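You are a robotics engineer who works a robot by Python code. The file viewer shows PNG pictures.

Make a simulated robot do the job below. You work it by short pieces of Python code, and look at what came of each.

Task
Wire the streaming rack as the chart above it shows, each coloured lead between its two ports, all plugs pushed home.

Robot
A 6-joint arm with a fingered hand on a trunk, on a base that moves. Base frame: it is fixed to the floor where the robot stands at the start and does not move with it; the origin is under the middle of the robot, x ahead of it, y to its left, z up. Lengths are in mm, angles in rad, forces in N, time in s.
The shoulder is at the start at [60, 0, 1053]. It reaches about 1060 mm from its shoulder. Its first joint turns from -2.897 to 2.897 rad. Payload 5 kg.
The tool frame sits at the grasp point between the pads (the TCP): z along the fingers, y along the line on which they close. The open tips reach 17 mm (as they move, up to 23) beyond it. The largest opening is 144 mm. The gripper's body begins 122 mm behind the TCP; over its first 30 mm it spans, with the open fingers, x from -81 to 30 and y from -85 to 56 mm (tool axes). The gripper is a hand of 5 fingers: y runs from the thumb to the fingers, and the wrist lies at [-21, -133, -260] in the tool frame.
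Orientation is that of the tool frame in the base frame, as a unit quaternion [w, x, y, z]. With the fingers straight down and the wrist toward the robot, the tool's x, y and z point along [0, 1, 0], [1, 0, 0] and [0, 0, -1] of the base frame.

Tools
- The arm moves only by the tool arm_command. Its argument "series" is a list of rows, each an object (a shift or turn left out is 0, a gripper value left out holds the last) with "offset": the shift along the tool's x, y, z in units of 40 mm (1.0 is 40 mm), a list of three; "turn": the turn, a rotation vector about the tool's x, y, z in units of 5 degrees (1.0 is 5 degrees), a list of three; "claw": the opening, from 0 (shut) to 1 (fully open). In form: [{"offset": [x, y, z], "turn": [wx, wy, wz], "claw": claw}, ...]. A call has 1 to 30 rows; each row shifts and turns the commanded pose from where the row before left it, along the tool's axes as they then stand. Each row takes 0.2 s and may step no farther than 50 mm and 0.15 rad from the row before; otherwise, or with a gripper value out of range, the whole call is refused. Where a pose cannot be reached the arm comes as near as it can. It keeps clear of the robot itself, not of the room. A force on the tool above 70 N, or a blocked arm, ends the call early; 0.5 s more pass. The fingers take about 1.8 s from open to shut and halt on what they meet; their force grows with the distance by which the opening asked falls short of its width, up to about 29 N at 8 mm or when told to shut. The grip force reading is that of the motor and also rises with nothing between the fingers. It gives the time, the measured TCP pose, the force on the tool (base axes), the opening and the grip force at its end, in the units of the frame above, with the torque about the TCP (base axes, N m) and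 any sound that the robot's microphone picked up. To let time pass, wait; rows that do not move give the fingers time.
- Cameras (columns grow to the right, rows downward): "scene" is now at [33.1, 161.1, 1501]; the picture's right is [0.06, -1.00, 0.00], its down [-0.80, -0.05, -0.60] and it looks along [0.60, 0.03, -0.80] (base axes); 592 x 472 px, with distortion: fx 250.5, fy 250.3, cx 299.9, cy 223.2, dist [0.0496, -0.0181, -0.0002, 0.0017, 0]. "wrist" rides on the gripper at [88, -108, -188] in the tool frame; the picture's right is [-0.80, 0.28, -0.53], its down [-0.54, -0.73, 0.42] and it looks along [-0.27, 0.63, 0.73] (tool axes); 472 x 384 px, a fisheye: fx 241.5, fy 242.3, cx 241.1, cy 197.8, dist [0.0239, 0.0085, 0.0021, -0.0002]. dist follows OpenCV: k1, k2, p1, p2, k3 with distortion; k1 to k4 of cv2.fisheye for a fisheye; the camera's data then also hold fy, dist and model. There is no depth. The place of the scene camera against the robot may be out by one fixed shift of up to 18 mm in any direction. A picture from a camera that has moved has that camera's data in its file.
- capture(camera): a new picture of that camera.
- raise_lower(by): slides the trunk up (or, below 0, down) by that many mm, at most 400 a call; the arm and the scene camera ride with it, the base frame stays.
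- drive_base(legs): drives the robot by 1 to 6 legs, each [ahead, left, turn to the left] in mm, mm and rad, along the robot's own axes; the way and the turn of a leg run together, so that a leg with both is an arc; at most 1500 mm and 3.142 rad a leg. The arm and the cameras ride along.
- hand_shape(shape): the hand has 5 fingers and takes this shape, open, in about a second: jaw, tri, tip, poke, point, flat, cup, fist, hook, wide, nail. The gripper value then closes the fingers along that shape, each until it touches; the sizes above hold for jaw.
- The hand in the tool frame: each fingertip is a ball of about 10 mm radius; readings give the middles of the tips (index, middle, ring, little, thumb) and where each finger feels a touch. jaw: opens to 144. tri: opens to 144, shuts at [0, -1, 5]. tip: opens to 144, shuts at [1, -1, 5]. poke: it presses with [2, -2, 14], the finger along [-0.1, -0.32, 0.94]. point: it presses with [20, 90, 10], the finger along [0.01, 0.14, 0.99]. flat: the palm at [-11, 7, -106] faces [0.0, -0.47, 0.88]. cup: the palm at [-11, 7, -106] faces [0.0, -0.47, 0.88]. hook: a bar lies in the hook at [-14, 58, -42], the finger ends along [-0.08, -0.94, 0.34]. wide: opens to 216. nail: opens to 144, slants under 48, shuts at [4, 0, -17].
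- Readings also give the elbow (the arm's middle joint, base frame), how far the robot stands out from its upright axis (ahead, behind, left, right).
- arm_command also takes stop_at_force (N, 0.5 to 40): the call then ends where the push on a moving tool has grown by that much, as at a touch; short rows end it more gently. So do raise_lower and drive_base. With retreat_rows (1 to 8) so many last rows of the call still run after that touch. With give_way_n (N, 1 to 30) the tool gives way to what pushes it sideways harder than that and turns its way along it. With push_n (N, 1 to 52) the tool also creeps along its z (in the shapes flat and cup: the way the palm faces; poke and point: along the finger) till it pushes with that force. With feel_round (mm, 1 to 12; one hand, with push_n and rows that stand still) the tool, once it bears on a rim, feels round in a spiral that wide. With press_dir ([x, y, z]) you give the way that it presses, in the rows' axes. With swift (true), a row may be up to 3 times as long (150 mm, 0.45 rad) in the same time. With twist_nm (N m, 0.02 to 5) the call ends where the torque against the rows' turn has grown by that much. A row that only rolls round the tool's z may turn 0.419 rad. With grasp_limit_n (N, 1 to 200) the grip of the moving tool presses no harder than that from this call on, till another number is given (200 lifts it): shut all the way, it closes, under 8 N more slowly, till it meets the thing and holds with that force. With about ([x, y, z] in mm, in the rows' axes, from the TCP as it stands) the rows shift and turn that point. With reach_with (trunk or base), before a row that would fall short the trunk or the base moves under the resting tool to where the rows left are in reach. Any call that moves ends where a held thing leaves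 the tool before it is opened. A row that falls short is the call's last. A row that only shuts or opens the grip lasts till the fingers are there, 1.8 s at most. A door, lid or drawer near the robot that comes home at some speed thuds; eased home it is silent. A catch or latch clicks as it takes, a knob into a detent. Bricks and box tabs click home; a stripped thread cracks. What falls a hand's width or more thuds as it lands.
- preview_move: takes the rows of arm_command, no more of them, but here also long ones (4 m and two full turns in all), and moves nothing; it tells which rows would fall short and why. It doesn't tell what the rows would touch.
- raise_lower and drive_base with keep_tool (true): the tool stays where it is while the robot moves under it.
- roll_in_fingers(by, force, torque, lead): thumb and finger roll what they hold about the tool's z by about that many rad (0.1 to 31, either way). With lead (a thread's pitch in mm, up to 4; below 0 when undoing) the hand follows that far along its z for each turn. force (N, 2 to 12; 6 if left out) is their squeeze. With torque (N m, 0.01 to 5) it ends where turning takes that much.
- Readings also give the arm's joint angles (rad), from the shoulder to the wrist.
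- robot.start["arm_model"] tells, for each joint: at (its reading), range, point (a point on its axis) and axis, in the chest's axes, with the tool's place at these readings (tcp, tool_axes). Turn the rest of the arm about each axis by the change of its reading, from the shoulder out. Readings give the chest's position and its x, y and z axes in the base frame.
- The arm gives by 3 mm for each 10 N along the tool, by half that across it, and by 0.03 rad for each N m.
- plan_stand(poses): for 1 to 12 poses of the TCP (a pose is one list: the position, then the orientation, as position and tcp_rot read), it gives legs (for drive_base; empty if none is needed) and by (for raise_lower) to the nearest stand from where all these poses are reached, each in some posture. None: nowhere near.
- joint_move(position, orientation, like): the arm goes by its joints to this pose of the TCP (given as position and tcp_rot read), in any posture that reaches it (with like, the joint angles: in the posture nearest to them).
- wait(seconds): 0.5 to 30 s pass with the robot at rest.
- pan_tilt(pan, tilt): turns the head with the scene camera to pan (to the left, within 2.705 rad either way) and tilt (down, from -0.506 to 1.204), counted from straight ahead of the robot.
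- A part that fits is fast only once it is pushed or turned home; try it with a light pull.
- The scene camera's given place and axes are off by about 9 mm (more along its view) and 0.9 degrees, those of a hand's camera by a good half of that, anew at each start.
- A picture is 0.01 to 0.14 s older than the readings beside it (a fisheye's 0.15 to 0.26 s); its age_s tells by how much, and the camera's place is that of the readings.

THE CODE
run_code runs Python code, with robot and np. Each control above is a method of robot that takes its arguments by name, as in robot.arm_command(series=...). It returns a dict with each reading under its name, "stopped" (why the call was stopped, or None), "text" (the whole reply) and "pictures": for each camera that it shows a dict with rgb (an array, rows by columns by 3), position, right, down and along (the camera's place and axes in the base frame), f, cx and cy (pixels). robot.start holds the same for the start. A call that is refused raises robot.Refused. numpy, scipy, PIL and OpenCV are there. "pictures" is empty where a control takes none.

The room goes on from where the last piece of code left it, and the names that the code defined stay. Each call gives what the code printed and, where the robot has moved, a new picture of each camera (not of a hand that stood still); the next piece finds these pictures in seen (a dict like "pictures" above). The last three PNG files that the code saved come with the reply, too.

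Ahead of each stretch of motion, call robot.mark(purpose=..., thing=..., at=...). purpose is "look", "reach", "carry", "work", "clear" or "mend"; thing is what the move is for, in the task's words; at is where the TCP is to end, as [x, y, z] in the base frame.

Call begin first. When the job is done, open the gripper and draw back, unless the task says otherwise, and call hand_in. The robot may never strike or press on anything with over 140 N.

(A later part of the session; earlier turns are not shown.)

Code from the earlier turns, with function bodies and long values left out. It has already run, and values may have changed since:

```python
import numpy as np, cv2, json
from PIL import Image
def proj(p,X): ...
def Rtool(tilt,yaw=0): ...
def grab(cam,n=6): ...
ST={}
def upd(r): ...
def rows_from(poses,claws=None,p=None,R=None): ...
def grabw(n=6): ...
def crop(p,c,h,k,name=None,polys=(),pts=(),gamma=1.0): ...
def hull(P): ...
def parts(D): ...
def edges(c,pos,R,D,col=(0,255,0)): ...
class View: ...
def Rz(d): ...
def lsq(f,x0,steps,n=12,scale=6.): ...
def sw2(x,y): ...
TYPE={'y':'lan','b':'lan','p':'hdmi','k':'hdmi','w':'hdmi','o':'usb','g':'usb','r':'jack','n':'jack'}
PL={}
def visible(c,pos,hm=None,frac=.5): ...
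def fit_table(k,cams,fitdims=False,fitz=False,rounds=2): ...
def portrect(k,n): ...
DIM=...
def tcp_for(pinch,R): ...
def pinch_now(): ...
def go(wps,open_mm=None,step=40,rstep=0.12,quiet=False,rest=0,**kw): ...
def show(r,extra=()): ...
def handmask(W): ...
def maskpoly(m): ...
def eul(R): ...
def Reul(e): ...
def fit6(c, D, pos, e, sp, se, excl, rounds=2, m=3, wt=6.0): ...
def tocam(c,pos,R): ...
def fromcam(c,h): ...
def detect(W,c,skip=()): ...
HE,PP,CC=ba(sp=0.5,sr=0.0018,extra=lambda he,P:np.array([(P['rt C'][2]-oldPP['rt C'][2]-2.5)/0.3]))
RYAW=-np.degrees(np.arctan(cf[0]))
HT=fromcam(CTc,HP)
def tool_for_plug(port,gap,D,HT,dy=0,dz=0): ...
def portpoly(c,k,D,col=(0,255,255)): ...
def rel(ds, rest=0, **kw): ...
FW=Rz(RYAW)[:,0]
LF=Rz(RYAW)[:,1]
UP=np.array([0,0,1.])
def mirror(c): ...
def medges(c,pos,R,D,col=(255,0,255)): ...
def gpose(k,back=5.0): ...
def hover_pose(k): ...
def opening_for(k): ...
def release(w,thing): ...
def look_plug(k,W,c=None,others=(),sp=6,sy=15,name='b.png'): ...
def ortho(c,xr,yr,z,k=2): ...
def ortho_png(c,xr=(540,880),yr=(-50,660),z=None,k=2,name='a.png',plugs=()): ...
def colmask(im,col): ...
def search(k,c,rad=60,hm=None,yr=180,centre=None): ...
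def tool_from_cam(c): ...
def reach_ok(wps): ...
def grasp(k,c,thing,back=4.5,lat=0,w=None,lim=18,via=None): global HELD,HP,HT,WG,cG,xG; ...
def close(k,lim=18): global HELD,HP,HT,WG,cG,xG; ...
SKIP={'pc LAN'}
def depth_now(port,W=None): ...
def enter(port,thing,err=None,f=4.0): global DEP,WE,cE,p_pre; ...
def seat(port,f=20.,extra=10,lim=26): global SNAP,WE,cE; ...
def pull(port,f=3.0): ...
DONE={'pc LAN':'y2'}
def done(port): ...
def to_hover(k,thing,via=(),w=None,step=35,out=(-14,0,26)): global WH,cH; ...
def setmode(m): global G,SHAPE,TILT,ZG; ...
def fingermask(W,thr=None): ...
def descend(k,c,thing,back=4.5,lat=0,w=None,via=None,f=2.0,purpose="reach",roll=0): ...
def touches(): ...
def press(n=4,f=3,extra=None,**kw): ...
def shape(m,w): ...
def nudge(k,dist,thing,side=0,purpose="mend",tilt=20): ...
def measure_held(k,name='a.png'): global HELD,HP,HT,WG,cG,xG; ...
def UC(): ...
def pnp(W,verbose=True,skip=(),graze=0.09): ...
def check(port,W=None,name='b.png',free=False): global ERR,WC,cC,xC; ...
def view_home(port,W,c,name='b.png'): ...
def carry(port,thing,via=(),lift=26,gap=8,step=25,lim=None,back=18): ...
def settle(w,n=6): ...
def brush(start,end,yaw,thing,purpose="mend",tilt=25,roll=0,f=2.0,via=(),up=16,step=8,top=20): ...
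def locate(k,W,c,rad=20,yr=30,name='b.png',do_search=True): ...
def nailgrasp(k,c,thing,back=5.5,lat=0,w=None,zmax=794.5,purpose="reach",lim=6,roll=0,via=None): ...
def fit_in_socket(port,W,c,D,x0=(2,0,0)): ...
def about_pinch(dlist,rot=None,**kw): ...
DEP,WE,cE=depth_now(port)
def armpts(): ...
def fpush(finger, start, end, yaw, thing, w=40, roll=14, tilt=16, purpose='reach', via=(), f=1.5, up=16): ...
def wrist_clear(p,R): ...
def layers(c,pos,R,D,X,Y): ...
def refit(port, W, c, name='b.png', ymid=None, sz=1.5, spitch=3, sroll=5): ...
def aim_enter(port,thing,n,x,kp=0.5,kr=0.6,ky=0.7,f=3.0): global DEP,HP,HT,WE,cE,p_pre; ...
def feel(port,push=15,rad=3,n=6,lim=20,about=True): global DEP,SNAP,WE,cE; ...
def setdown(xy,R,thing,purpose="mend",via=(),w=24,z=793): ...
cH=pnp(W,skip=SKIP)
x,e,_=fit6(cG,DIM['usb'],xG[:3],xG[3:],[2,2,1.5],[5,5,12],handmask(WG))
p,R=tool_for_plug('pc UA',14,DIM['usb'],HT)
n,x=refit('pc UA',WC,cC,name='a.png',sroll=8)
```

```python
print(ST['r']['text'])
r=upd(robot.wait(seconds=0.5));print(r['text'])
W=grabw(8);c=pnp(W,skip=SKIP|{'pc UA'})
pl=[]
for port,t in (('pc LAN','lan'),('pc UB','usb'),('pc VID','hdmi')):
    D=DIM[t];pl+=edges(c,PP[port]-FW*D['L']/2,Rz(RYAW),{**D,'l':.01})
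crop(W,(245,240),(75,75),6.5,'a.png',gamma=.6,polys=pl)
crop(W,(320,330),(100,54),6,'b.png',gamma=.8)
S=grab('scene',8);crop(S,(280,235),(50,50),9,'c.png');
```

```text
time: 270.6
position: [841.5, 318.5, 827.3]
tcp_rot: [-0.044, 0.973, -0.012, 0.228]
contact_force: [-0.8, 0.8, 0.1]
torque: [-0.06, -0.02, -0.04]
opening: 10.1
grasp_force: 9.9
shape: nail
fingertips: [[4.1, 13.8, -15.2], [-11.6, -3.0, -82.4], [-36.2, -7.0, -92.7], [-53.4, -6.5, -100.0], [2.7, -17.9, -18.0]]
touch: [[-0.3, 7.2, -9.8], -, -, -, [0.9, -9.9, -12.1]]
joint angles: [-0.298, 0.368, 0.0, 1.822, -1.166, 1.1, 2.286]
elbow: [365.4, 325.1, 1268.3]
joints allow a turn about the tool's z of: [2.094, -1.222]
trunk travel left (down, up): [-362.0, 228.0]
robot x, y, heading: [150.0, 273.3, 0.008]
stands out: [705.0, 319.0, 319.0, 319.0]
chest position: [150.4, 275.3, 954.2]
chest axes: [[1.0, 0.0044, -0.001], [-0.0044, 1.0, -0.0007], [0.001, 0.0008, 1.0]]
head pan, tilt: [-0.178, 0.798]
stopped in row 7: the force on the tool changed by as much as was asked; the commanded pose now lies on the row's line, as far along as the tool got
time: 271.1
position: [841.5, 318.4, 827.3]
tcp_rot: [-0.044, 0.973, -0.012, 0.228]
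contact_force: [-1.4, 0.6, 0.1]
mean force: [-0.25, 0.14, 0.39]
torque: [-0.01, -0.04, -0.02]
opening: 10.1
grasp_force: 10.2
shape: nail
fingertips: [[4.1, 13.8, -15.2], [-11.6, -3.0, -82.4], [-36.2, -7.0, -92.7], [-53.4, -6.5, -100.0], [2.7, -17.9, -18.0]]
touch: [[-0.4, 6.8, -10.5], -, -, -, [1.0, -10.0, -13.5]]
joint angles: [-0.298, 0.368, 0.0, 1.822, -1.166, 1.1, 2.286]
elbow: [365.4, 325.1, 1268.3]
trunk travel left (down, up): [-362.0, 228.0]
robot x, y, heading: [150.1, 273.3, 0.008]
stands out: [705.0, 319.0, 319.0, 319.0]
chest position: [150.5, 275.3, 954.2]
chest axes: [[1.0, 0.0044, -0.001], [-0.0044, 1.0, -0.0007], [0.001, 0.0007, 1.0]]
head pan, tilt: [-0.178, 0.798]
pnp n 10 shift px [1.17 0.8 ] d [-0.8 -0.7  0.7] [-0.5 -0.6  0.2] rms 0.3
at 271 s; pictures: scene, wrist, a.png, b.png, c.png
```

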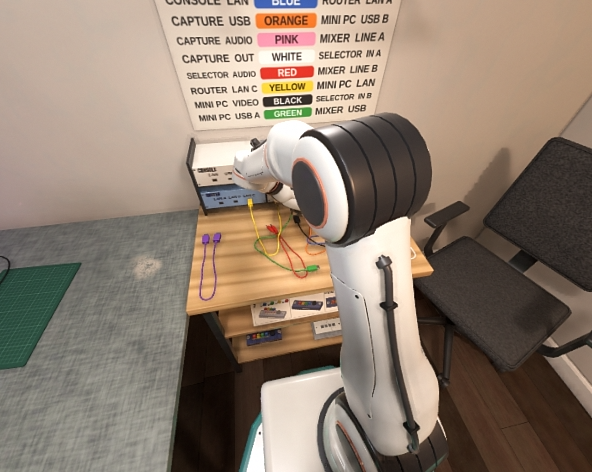

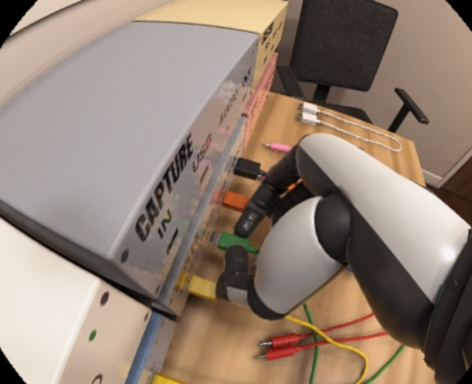

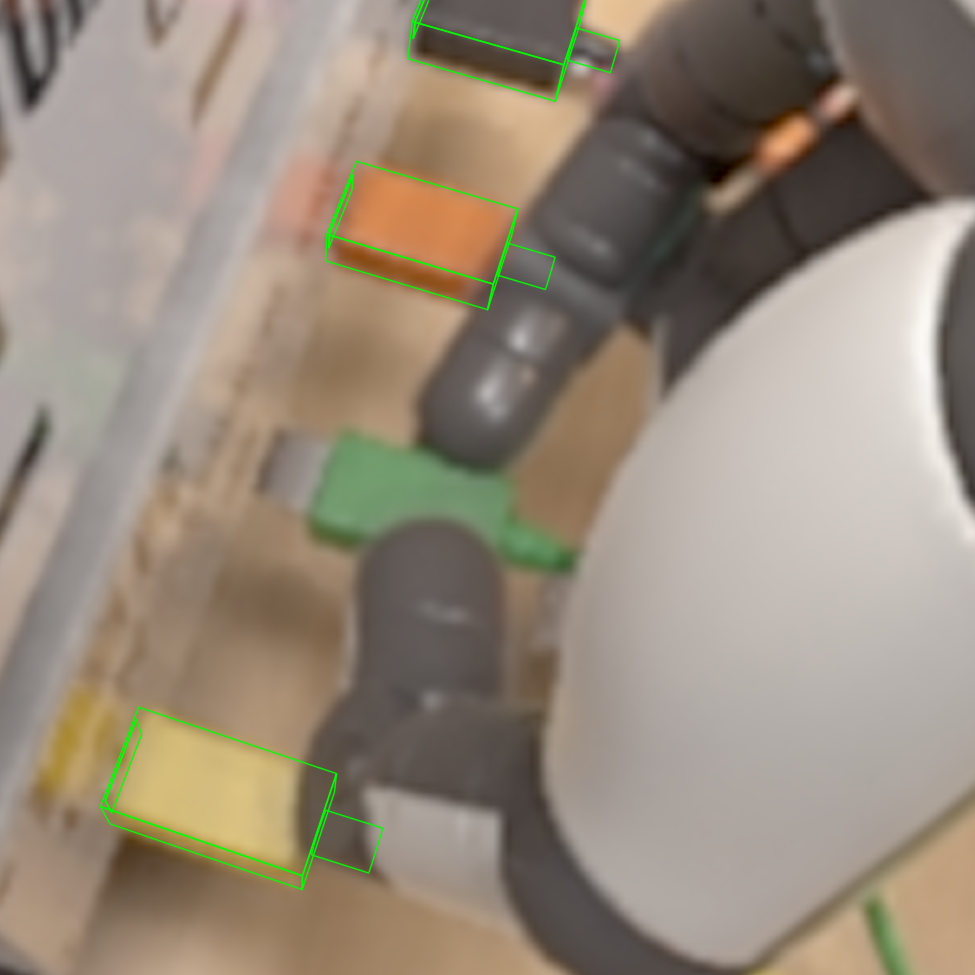

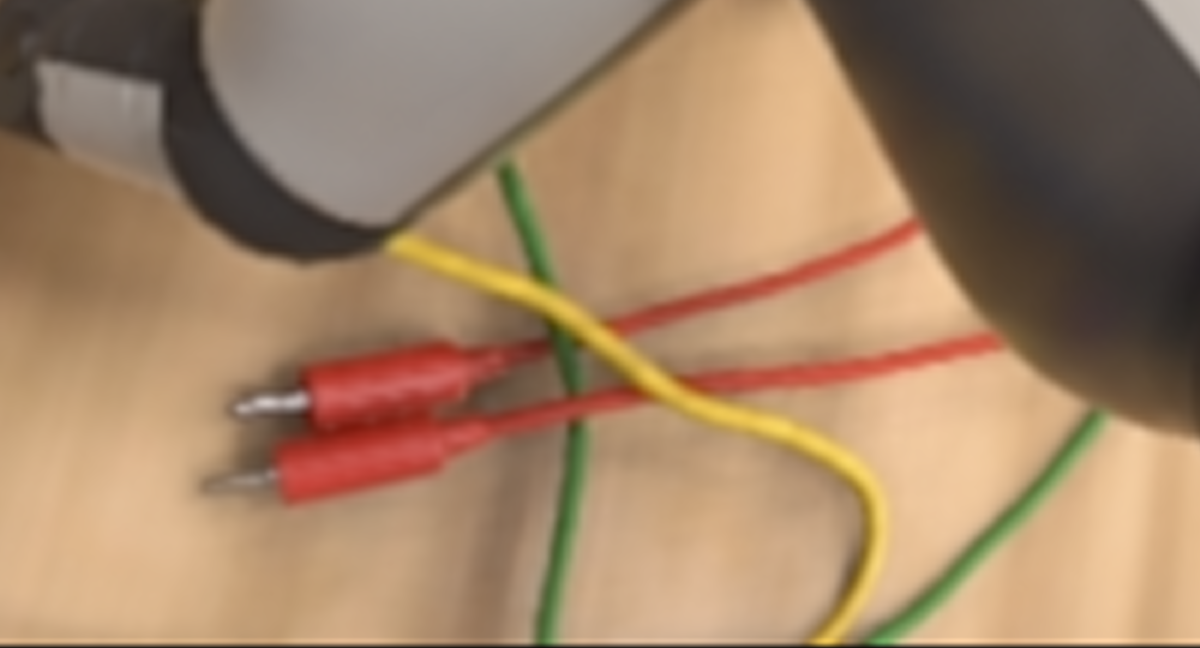

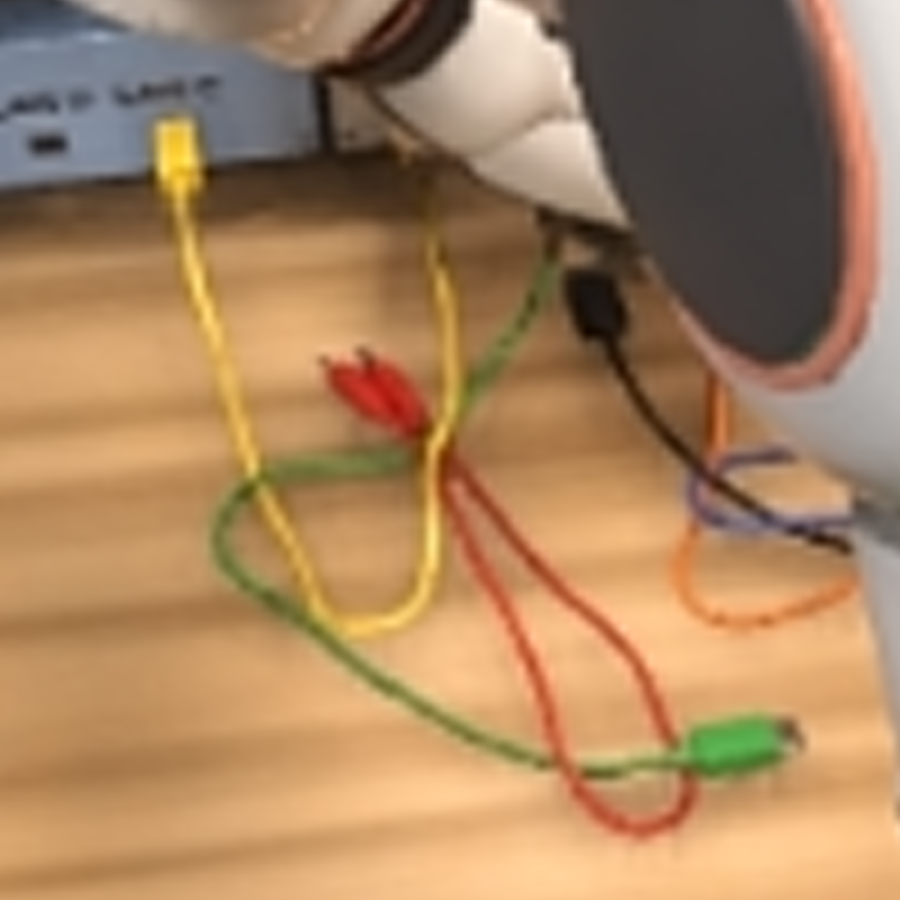

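```python
DEP,_,_=depth_now('pc UA',W);print(DEP.round(1))
d=enter('pc UA','green lead plug into MINI PC USB A',err=DEP*[1,.9,.9],f=3.5);touches()
```

```text
[-4.3 -0.9  1.1]
t 272.6 pinch [840.2 319.3 842.6] tilt 26.3 yaw -0.2 roll -4.8 F [-0.3, 1.6, 1.5] open 10.1 gf 10.6 tips [4.1, 13.8, -15.2] [2.7, -17.9, -18.0] stop stopped in row 5: the force on the tool changed by as much as was asked; the commanded pose now lies on the row's line, as far along as the tool got
    touch: [[0.7, 7.7, -9.7], -, -, -, [0.9, -9.4, -12.8]]
    stopped in row 5: the force on the tool changed by as much as was asked; the commanded pose now lies on the row's line, as far along as the tool got
nose [ 0.3 -0.4 -0.1] by readings -0.5
   index [841.5 312.  834.1]
   thumb [840.4 328.8 838.4]
at 273 s; pictures: scene, wrist, b.png
```

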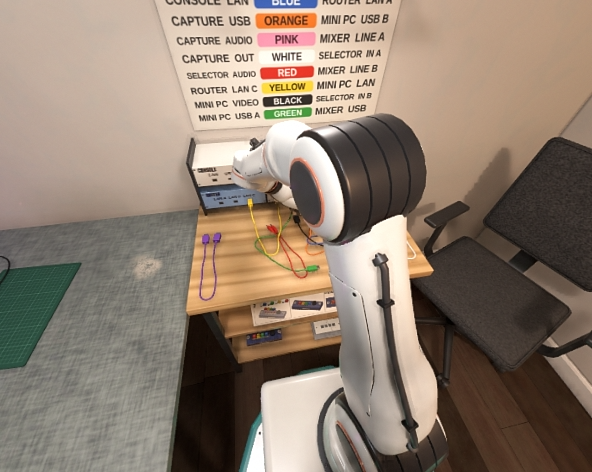

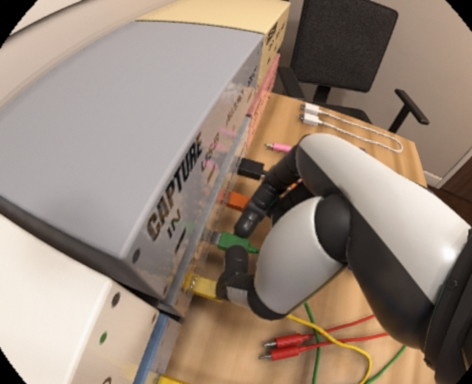

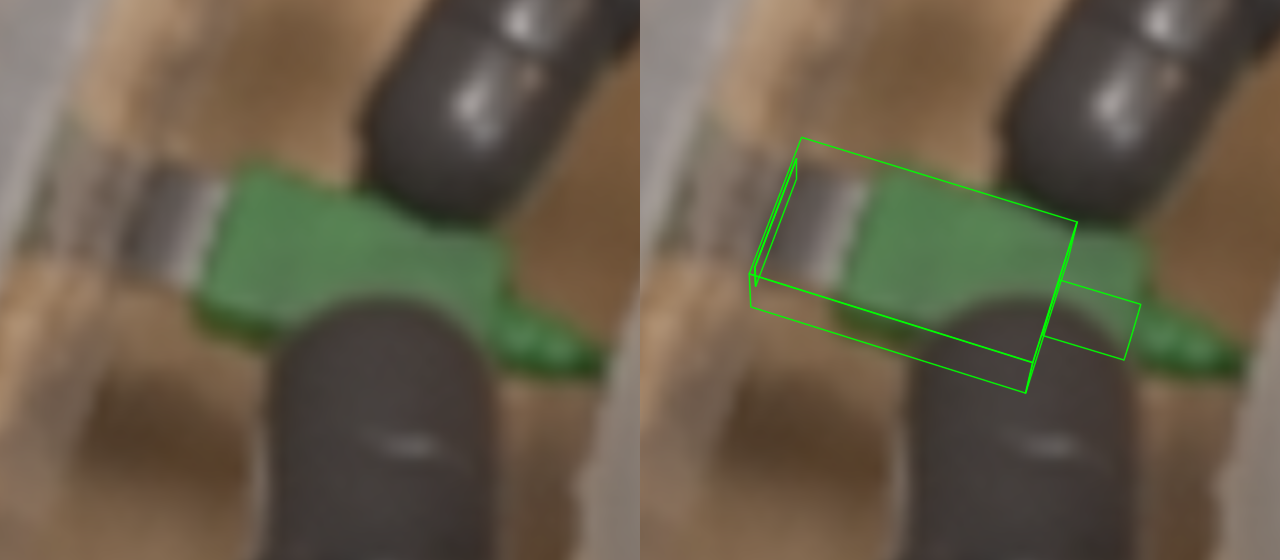

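```python
print(ST['r']['torque'])
r=robot.capture(camera='wrist');print(r.keys(),r['text'][:300])
r=upd(robot.wait(seconds=1.0));print(r['mean force'],r['torque'],r['touch'])
W=grabw(8);c=pnp(W,skip=SKIP|{'pc UA'})
n,x=refit('pc UA',W,c,name='a.png',sroll=8)
```

```text
[-0.09, 0.02, -0.02]
dict_keys(['stopped', 'text', 'taken', 'pictures']) taken
[-1.27, 0.69, 2.29] [-0.08, -0.05, -0.03] [[-0.1, 6.5, -10.5], None, None, None, [-0.1, -10.5, -12.2]]
pnp n 10 shift px [0.67 0.34] d [-0.4 -0.1  0. ] [0.  0.1 1. ] rms 0.12
refit nose [ 0.4 -0.   0.2] ypr [0.8 0.7 1.4] centre shift [ 0.1  0.1 -0.1] rms 4.2 lat 0.4
at 274 s; pictures: scene, wrist, a.png
```

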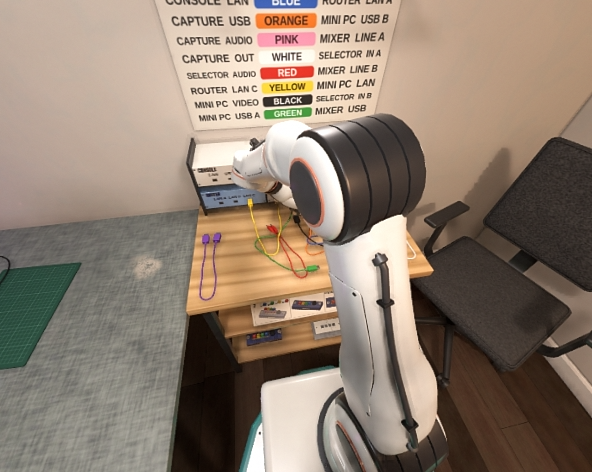

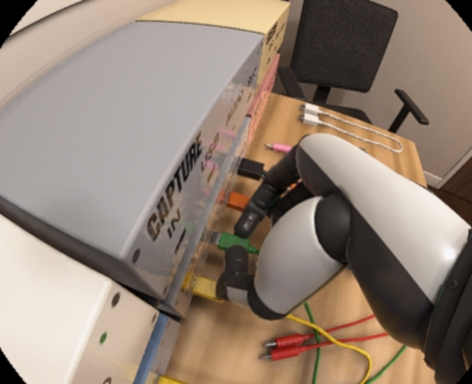

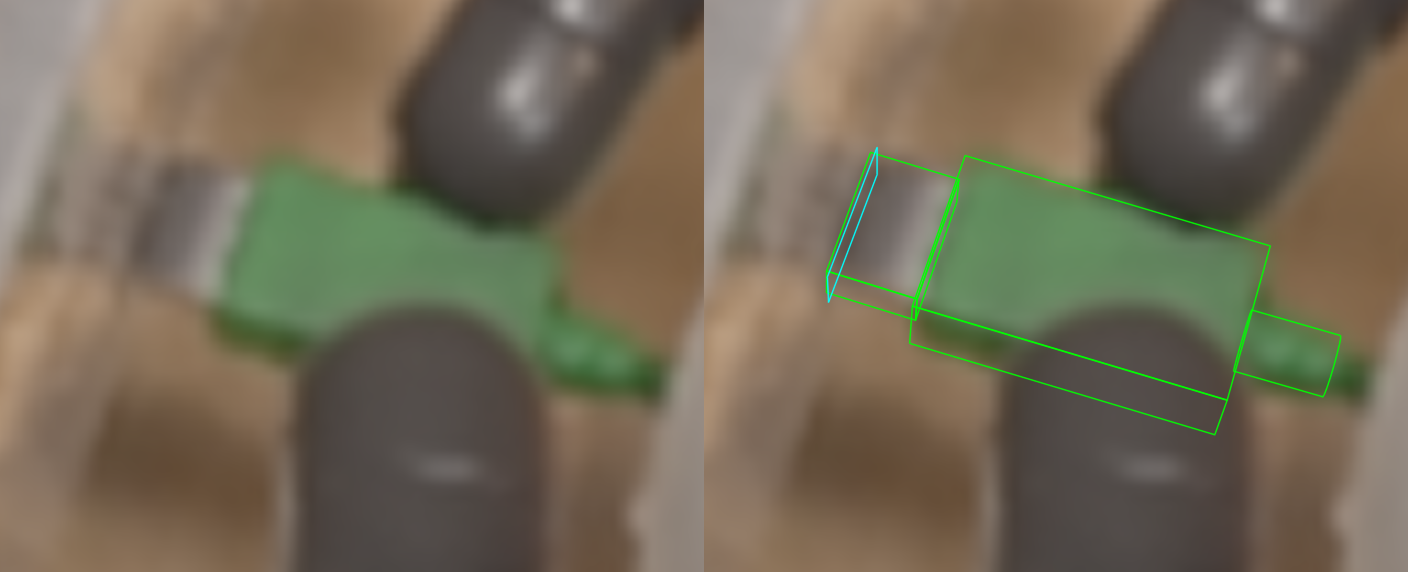

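```python
def steer(port,dy=0,dz=0,rot=(0,0,0),fwd=(1.5,)*4,f=4.0,lim=None):
    global DEP,WE,cE,SNAP
    D=DIM[TYPE[HELD[0]]];nose_t=HT[0]+HT[1][:,0]*(D['L']/2+D['l'])
    R=Rz(RYAW)@Reul(rot)@Rz(RYAW).T@ST['R'];N=ST['p']+ST['R']@nose_t+LF*dy+UP*dz
    poses=[(N+FW*s-R@nose_t,R) for s in np.cumsum(fwd)]
    kw={} if lim is None else {'grasp_limit_n':lim}
    r=upd(robot.arm_command(series=rows_from(poses),stop_at_force=f,**kw));show(r,('torque',))
    SNAP=any(l.startswith('heard') and ('snap' in l or 'click' in l) for l in r['text'].split('\n'))
    DEP,WE,cE=depth_now(port);print('nose',DEP.round(1),'snap',SNAP);view_home(port,WE,cE)
steer('pc UA',rot=(0,0,-1.5),fwd=(0.5,1.5,1.5,1.5,1.5,1.5),f=4.5,lim=16)
```

```text
t 275.4 pinch [842.9 318.2 841.8] tilt 26.6 yaw -0.1 roll -3.2 F [-0.4, 0.1, 2.7] open 8.3 gf 16.3 tips [3.9, 14.5, -14.5] [2.9, -16.4, -17.8] stop stopped in row 4: the force on the tool changed by as much as was asked; the commanded pose now lies on the row's line, as far along as the tool got
    torque: [-0.09, 0.0, -0.02]
    touch: [[0.1, 7.4, -8.7], -, -, -, [-0.7, -10.2, -11.6]]
    stopped in row 4: the force on the tool changed by as much as was asked; the commanded pose now lies on the row's line, as far along as the tool got
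nose [ 1.6 -0.7  0.7] snap False
at 275 s; pictures: scene, wrist, b.png
```

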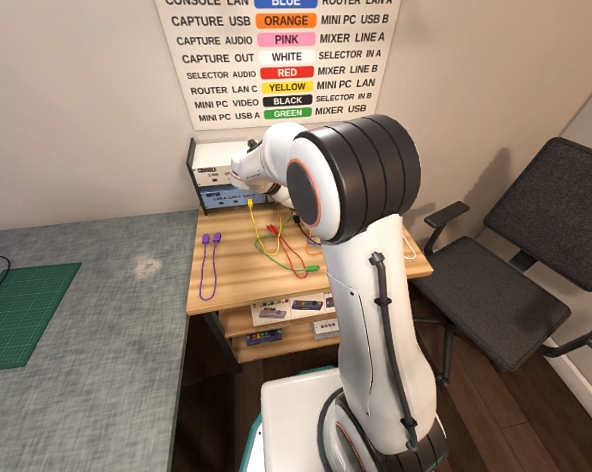

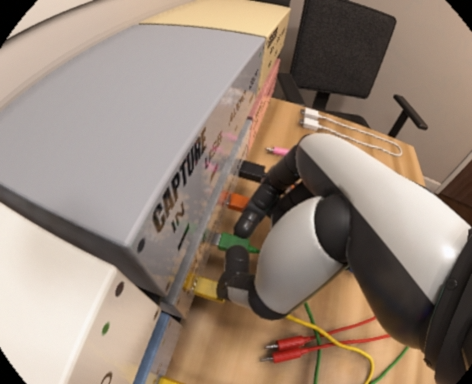

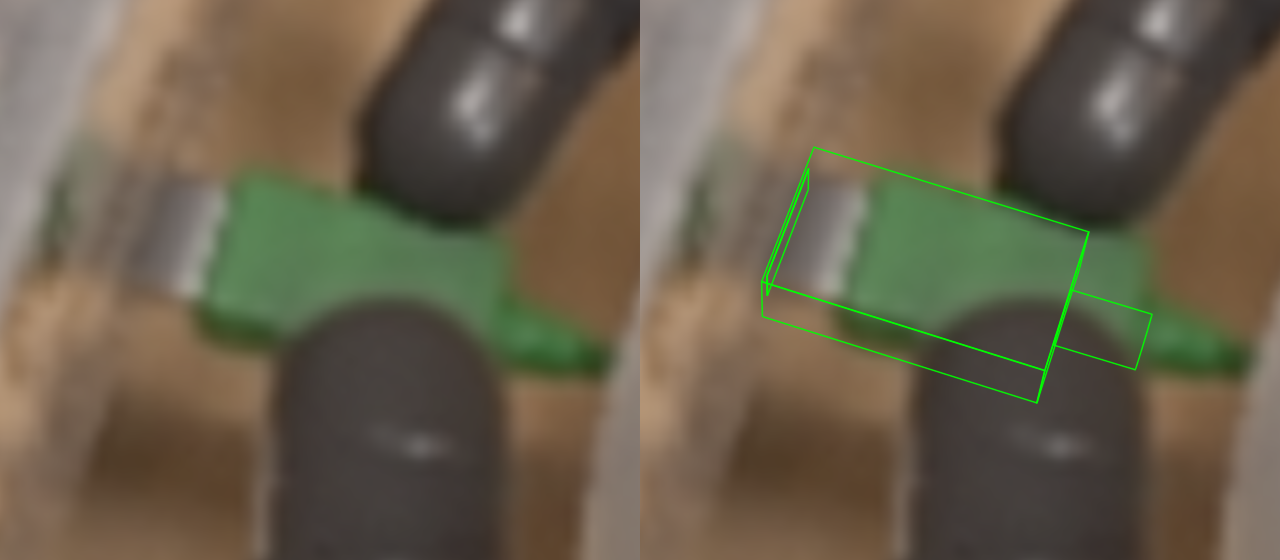

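```python
W=grabw(8);c=pnp(W,skip=SKIP|{'pc UA'})
n,x=refit('pc UA',W,c,name='b.png',sroll=8)
print(fit_in_socket('pc UA',W,c,DIM['usb']).round(1))
```

```text
pnp n 7 shift px [1.43 1.75] d [-0.9 -1.5 -0.1] [-1.4 -0.8  0.6] rms 0.14
refit nose [1.6 0.7 0.1] ypr [3.7 2.  1.4] centre shift [ 0.1 -0.2 -1.3] rms 4.5 lat -0.1
[ 5.8  7.  11.5  0.2  0.1] 4.99
[ 5.8  6.6 10.8  0.1 -0.1] 5.01
[ 5.8  7.1 11.3  0.3  0.2] 4.98
[ 5.7  7.1 11.6  0.2  0.1] 5.01
[ 5.8  6.5 11.4  0.2  0.3] 4.99
[ 5.8  7.1 11.3  0.3  0.2]
at 275 s; pictures: b.png, a.png
```

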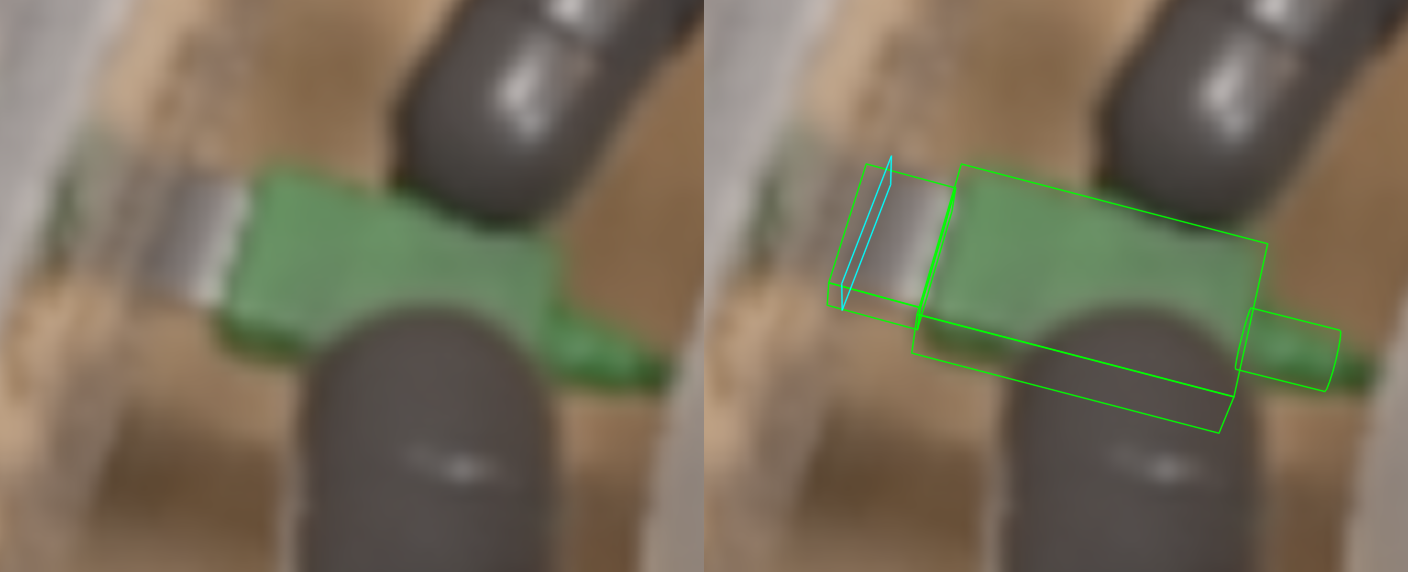

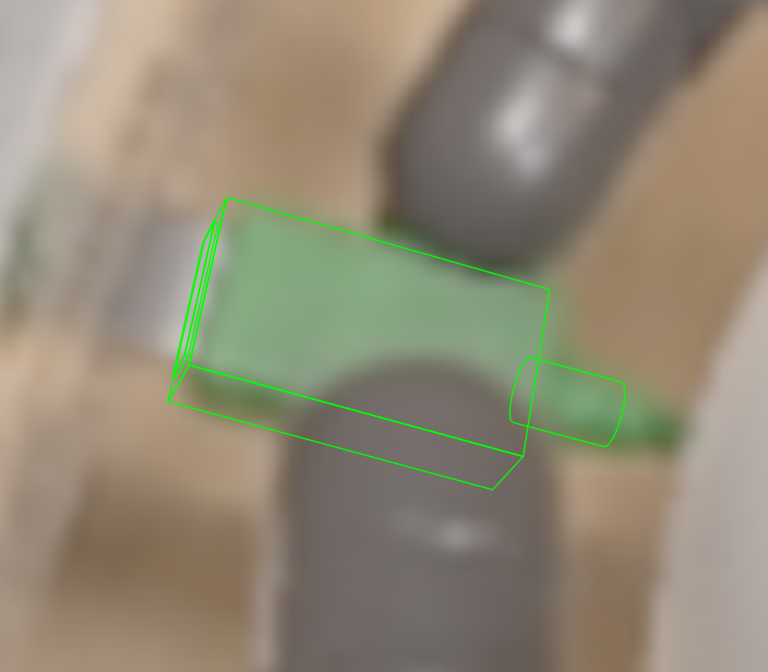

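```python
steer('pc UA',dy=1.2,dz=0.3,rot=(0,0,-0.5),fwd=(1.0,)+(1.8,)*9,f=15,lim=22)
```

```text
t 277.4 pinch [846.9 318.7 843.5] tilt 26.4 yaw -0.4 roll -3.0 F [-1.1, -0.2, 5.2] open 7.1 gf 22.2 tips [3.9, 14.5, -14.5] [2.9, -16.4, -17.8] stop stopped in row 7: the force on the tool changed by as much as was asked; the commanded pose now lies on the row's line, as far along as the tool got
    torque: [0.01, 0.0, 0.04]
    touch: [[0.1, 6.9, -8.1], -, -, -, [-1.9, -11.8, -10.0]]
    stopped in row 7: the force on the tool changed by as much as was asked; the commanded pose now lies on the row's line, as far along as the tool got
nose [ 6.3 -0.4  0.8] snap False
at 277 s; pictures: scene, wrist, b.png
```

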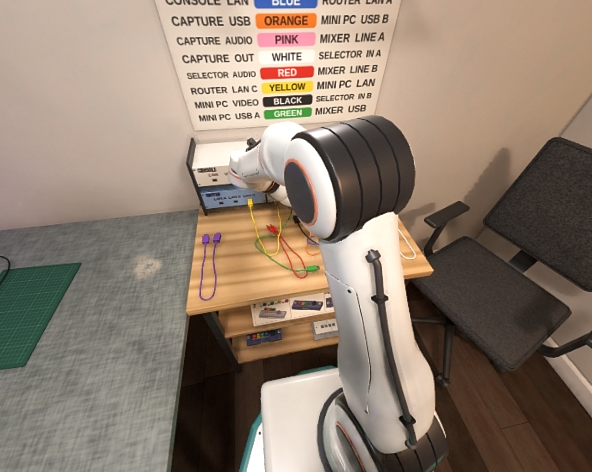

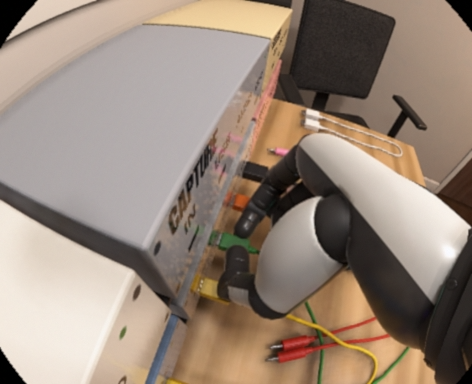

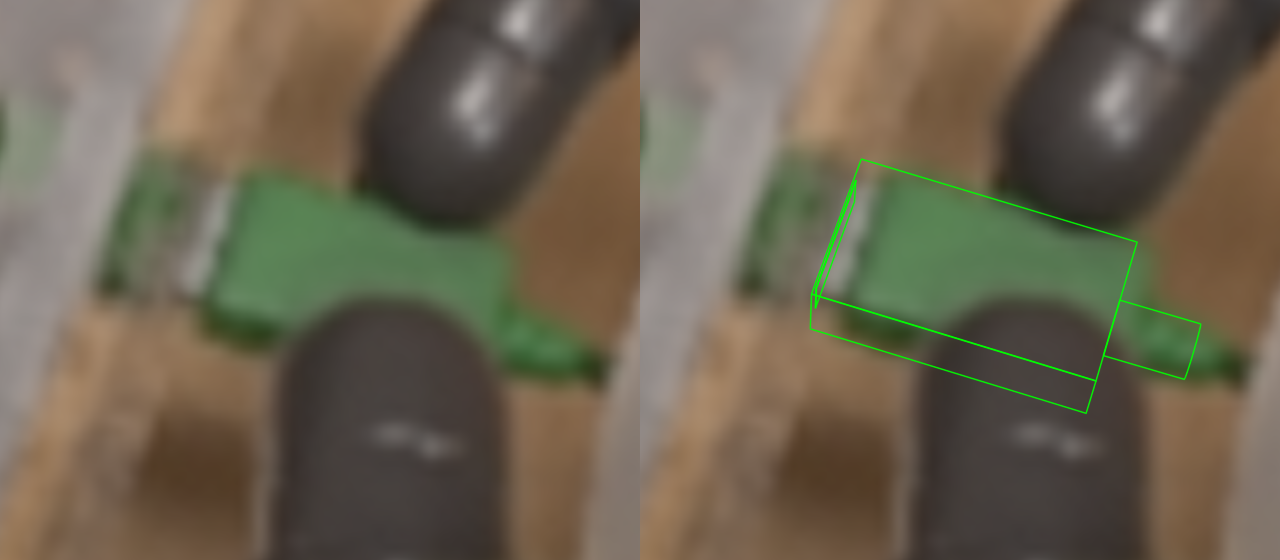

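```python
steer('pc UA',dz=0.8,fwd=(2.0,)*7,f=20,lim=24)
```

```text
t 279.3 pinch [854.5 318.9 844. ] tilt 26.4 yaw -0.5 roll -3.1 F [-16.0, -2.0, 5.1] open 8.3 gf 24.4 tips [9.7, 13.5, -15.7] [2.5, -16.1, -18.1] stop None
    torque: [0.03, -0.14, -0.13]
    touch: [[3.9, 7.9, -8.2], -, -, -, [-1.9, -8.0, -8.5]]
    heard: snap
nose [13.3  0.9  2.8] snap True
at 279 s; pictures: scene, wrist, b.png
```

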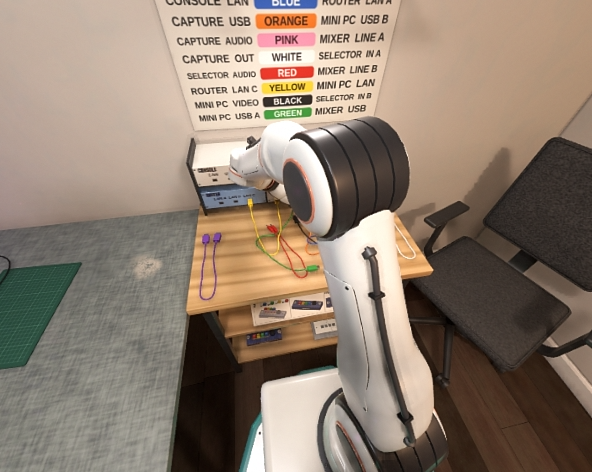

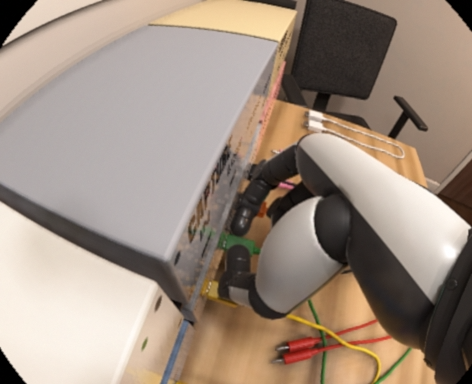

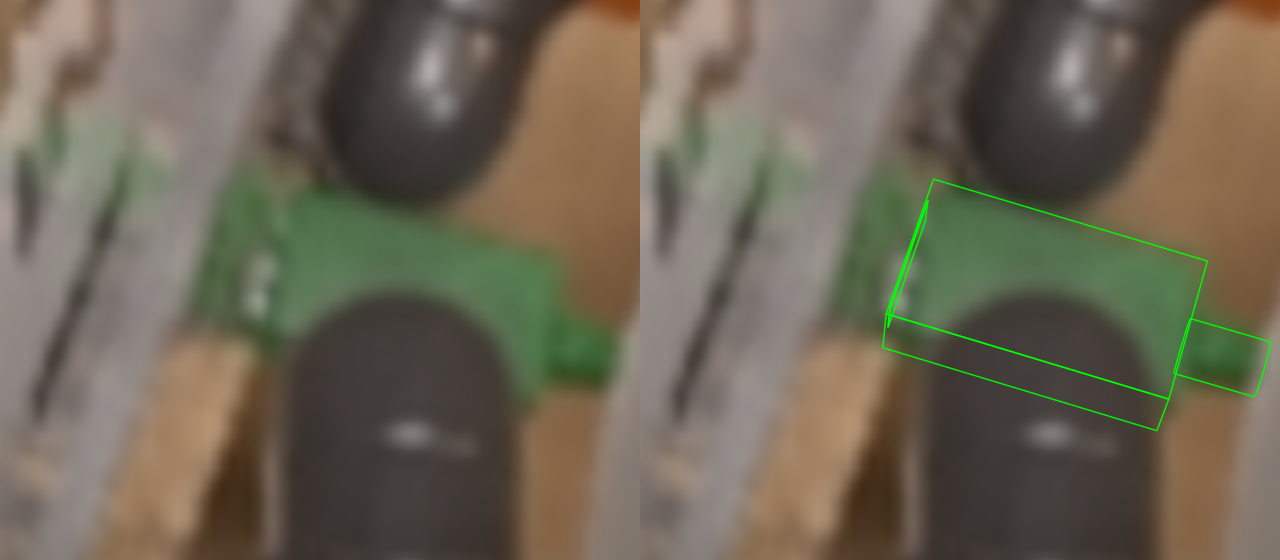

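```python
r=rel([-FW*2.6]*3,rest=2)
W=grabw(4);c=pnp(W,skip=SKIP|{'pc UA'});view_home('pc UA',W,c)
```

```text
t 280.4 pinch [854.1 318.8 844.1] tilt 26.4 yaw -0.1 roll -3.1 F [1.4, -2.8, 2.1] open 7.8 gf 23.1 tips [9.7, 13.3, -15.9] [2.5, -16.1, -18.1] stop None
    mean force: [2.17, -2.59, 2.65]
    touch: [[4.9, 6.6, -7.9], -, -, -, [-2.1, -8.1, -8.2]]
pnp n 6 shift px [-0.54  0.59] d [ 0.3 -0.3 -0. ] [-0.2 -0.3  1.4] rms 0.24
at 280 s; pictures: scene, wrist, b.png
```

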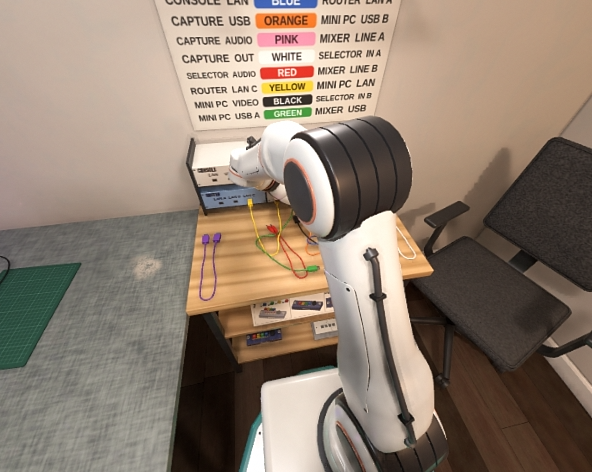

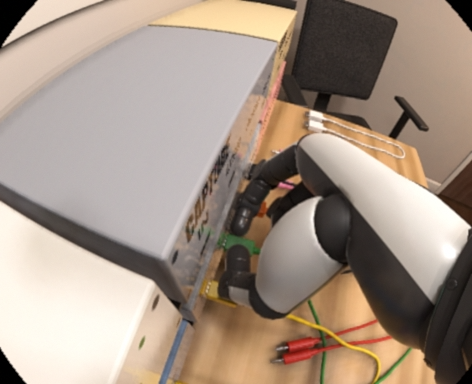

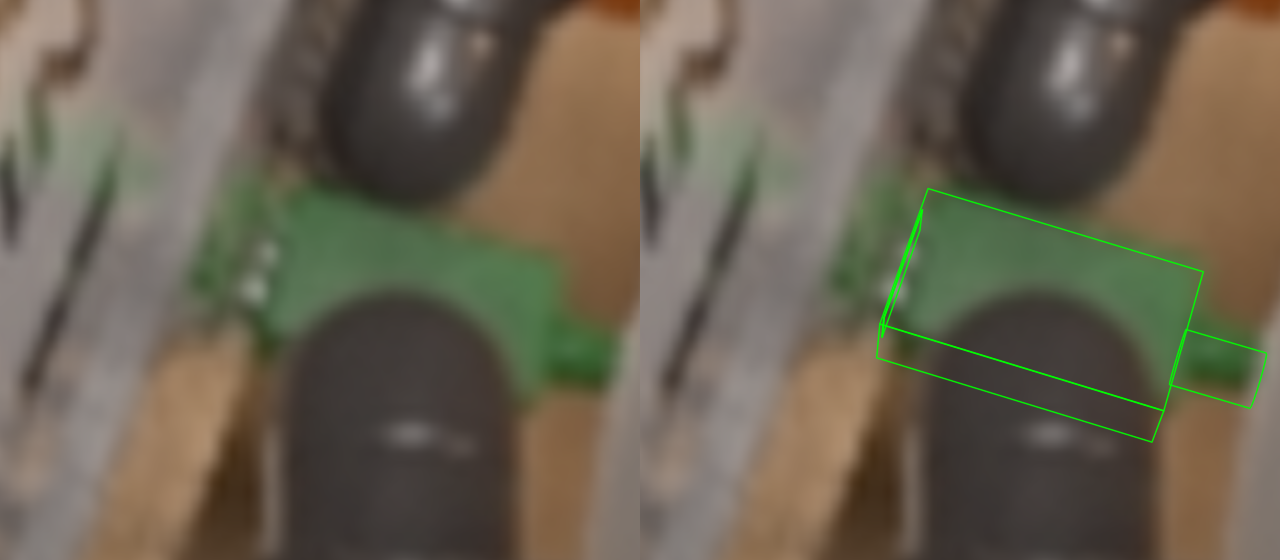

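```python
done('pc UA')
robot.mark(purpose="clear", thing='green lead plug in MINI PC USB A', at=(ST['p']+[-25,0,30]).round().tolist())
R=ST['R'];r=upd(robot.arm_command(series=[{'claw':20/144,'offset':(R.T@[0,0,1.2]/40).tolist()},{},{}]));show(r)
R1=Rtool(26,-76);pt=tcp_for([668,212,822],R1)
wps=[(ST['p']+[-4,0,8],R),(ST['p']+[-30,0,28],R),(tcp_for([745,270,862],Rtool(26,-35)),Rtool(26,-35)),(pt,R1)]
print([wrist_clear(*w) for w in wps])
if reach_ok(wps):
    robot.mark(purpose="reach", thing='blue lead', at=pt.round().tolist())
    go(wps[:3],step=30,rest=3,grasp_limit_n=10)
    Wa=grabw(6);ca=pnp(Wa,skip=SKIP)
    ortho_png(ca,xr=(600,880),yr=(0,420),k=3,name='a.png')
    Image.fromarray(cv2.resize(Wa['rgb'],None,fx=2.2,fy=2.2,interpolation=cv2.INTER_CUBIC)).save('b.png')
```

```text
t 281.5 pinch [851.2 321.2 845.1] tilt 26.4 yaw 0.1 roll -2.9 F [0.4, 0.1, 1.1] open 17.9 gf 0.0 tips [6.9, 20.5, -15.4] [3.3, -22.4, -18.1] stop None
    mean force: [-0.06, -1.12, 0.86]
    touch: [[3.2, 43.0, -11.9], -, -, -, [-3.9, -41.3, -12.9]]
[175, 208, 178, 117]
ik err 0.0 margins [2.52 1.54 0.73 1.65 0.9  0.3 ] end [-0.16  0.52  0.    1.68 -1.05  1.96  2.7 ]
t 283.8 pinch [747.7 270.1 858.7] tilt 26.0 yaw -35.0 roll 0.3 F [-0.3, -0.5, -0.5] open 21.3 gf 0.1 tips [4.2, 19.9, -15.1] [3.3, -22.4, -18.1] stop None
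    mean force: [0.15, 0.04, -0.09]
pnp n 9 shift px [1.63 0.88] d [-0.6 -0.2 -0.5] [ 1.5 -3.5  1.3] rms 0.15
at 284 s; pictures: scene, wrist, a.png, b.png
```

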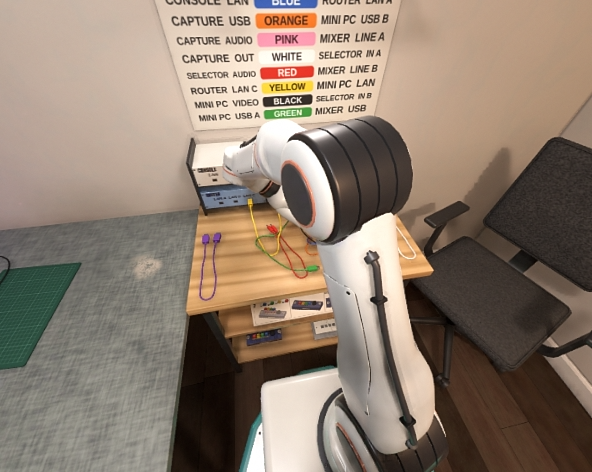

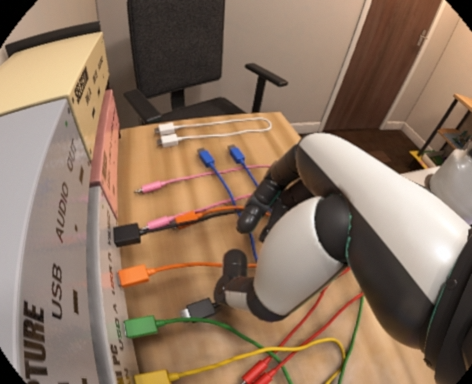

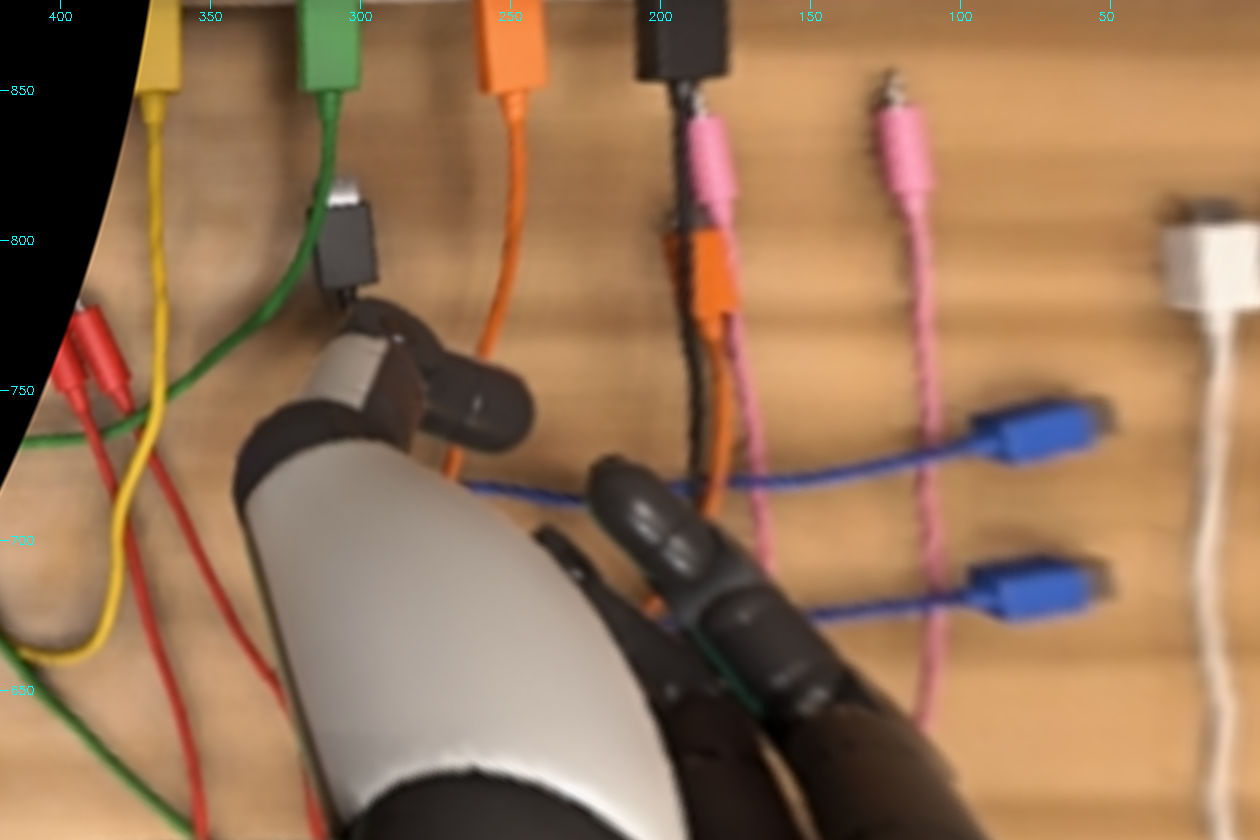

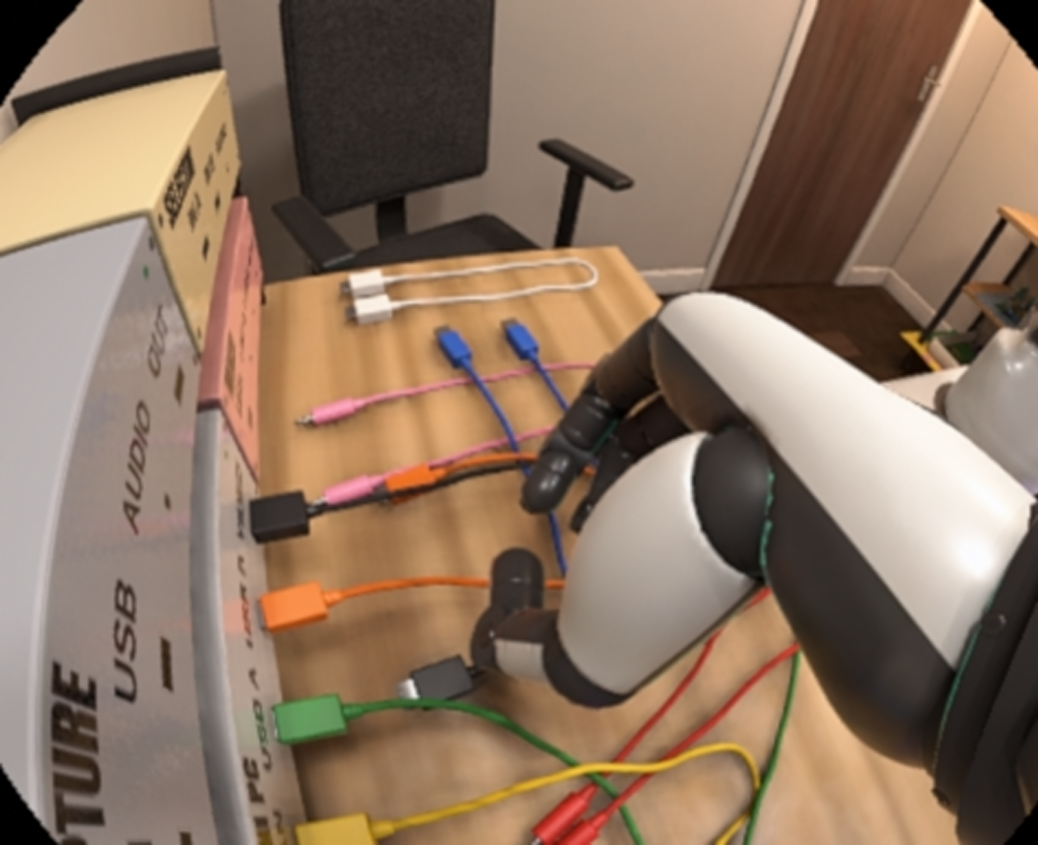

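```python
def home_gap(port,W,c,t=None):
    D={**DIM[t or TYPE[DONE[port][0]]],'l':0.3};x,e,_=fit6(c,D,PP[port]-FW*D['L']/2,[RYAW,0,0],[3,.5,.5],[3,3,3],handmask(W))
    return round(float((PP[port]-x[:3])@FW-D['L']/2),1),round(float(e),1)
for p_ in ('pc UA','pc UB','pc VID'): print(p_,home_gap(p_,Wa,ca))
crop(Wa,proj(ca,PP['pc UA']).round()+[15,-25],(40,45),8,'c.png',gamma=.8)
go([wps[3]],step=30,rest=3,open_mm=14)
WH=grabw(6);cH=pnp(WH,skip=SKIP)
ortho_png(cH,xr=(600,800),yr=(40,330),k=4,name='a.png')
crop(WH,(200,250),(90,70),6,'b.png',gamma=.8);
```

```text
pc UA (-0.0, 5.3)
pc UB (2.2, 4.6)
pc VID (-0.3, 8.0)
t 285.9 pinch [666.3 211.1 823. ] tilt 26.1 yaw -76.1 roll -0.4 F [0.0, 0.5, -0.7] open 14.0 gf 0.1 tips [4.1, 17.6, -16.2] [3.0, -17.2, -18.0] stop None
    mean force: [-0.47, 0.05, 0.19]
pnp: too few
at 286 s; pictures: scene, wrist, c.png, a.png, b.png
```

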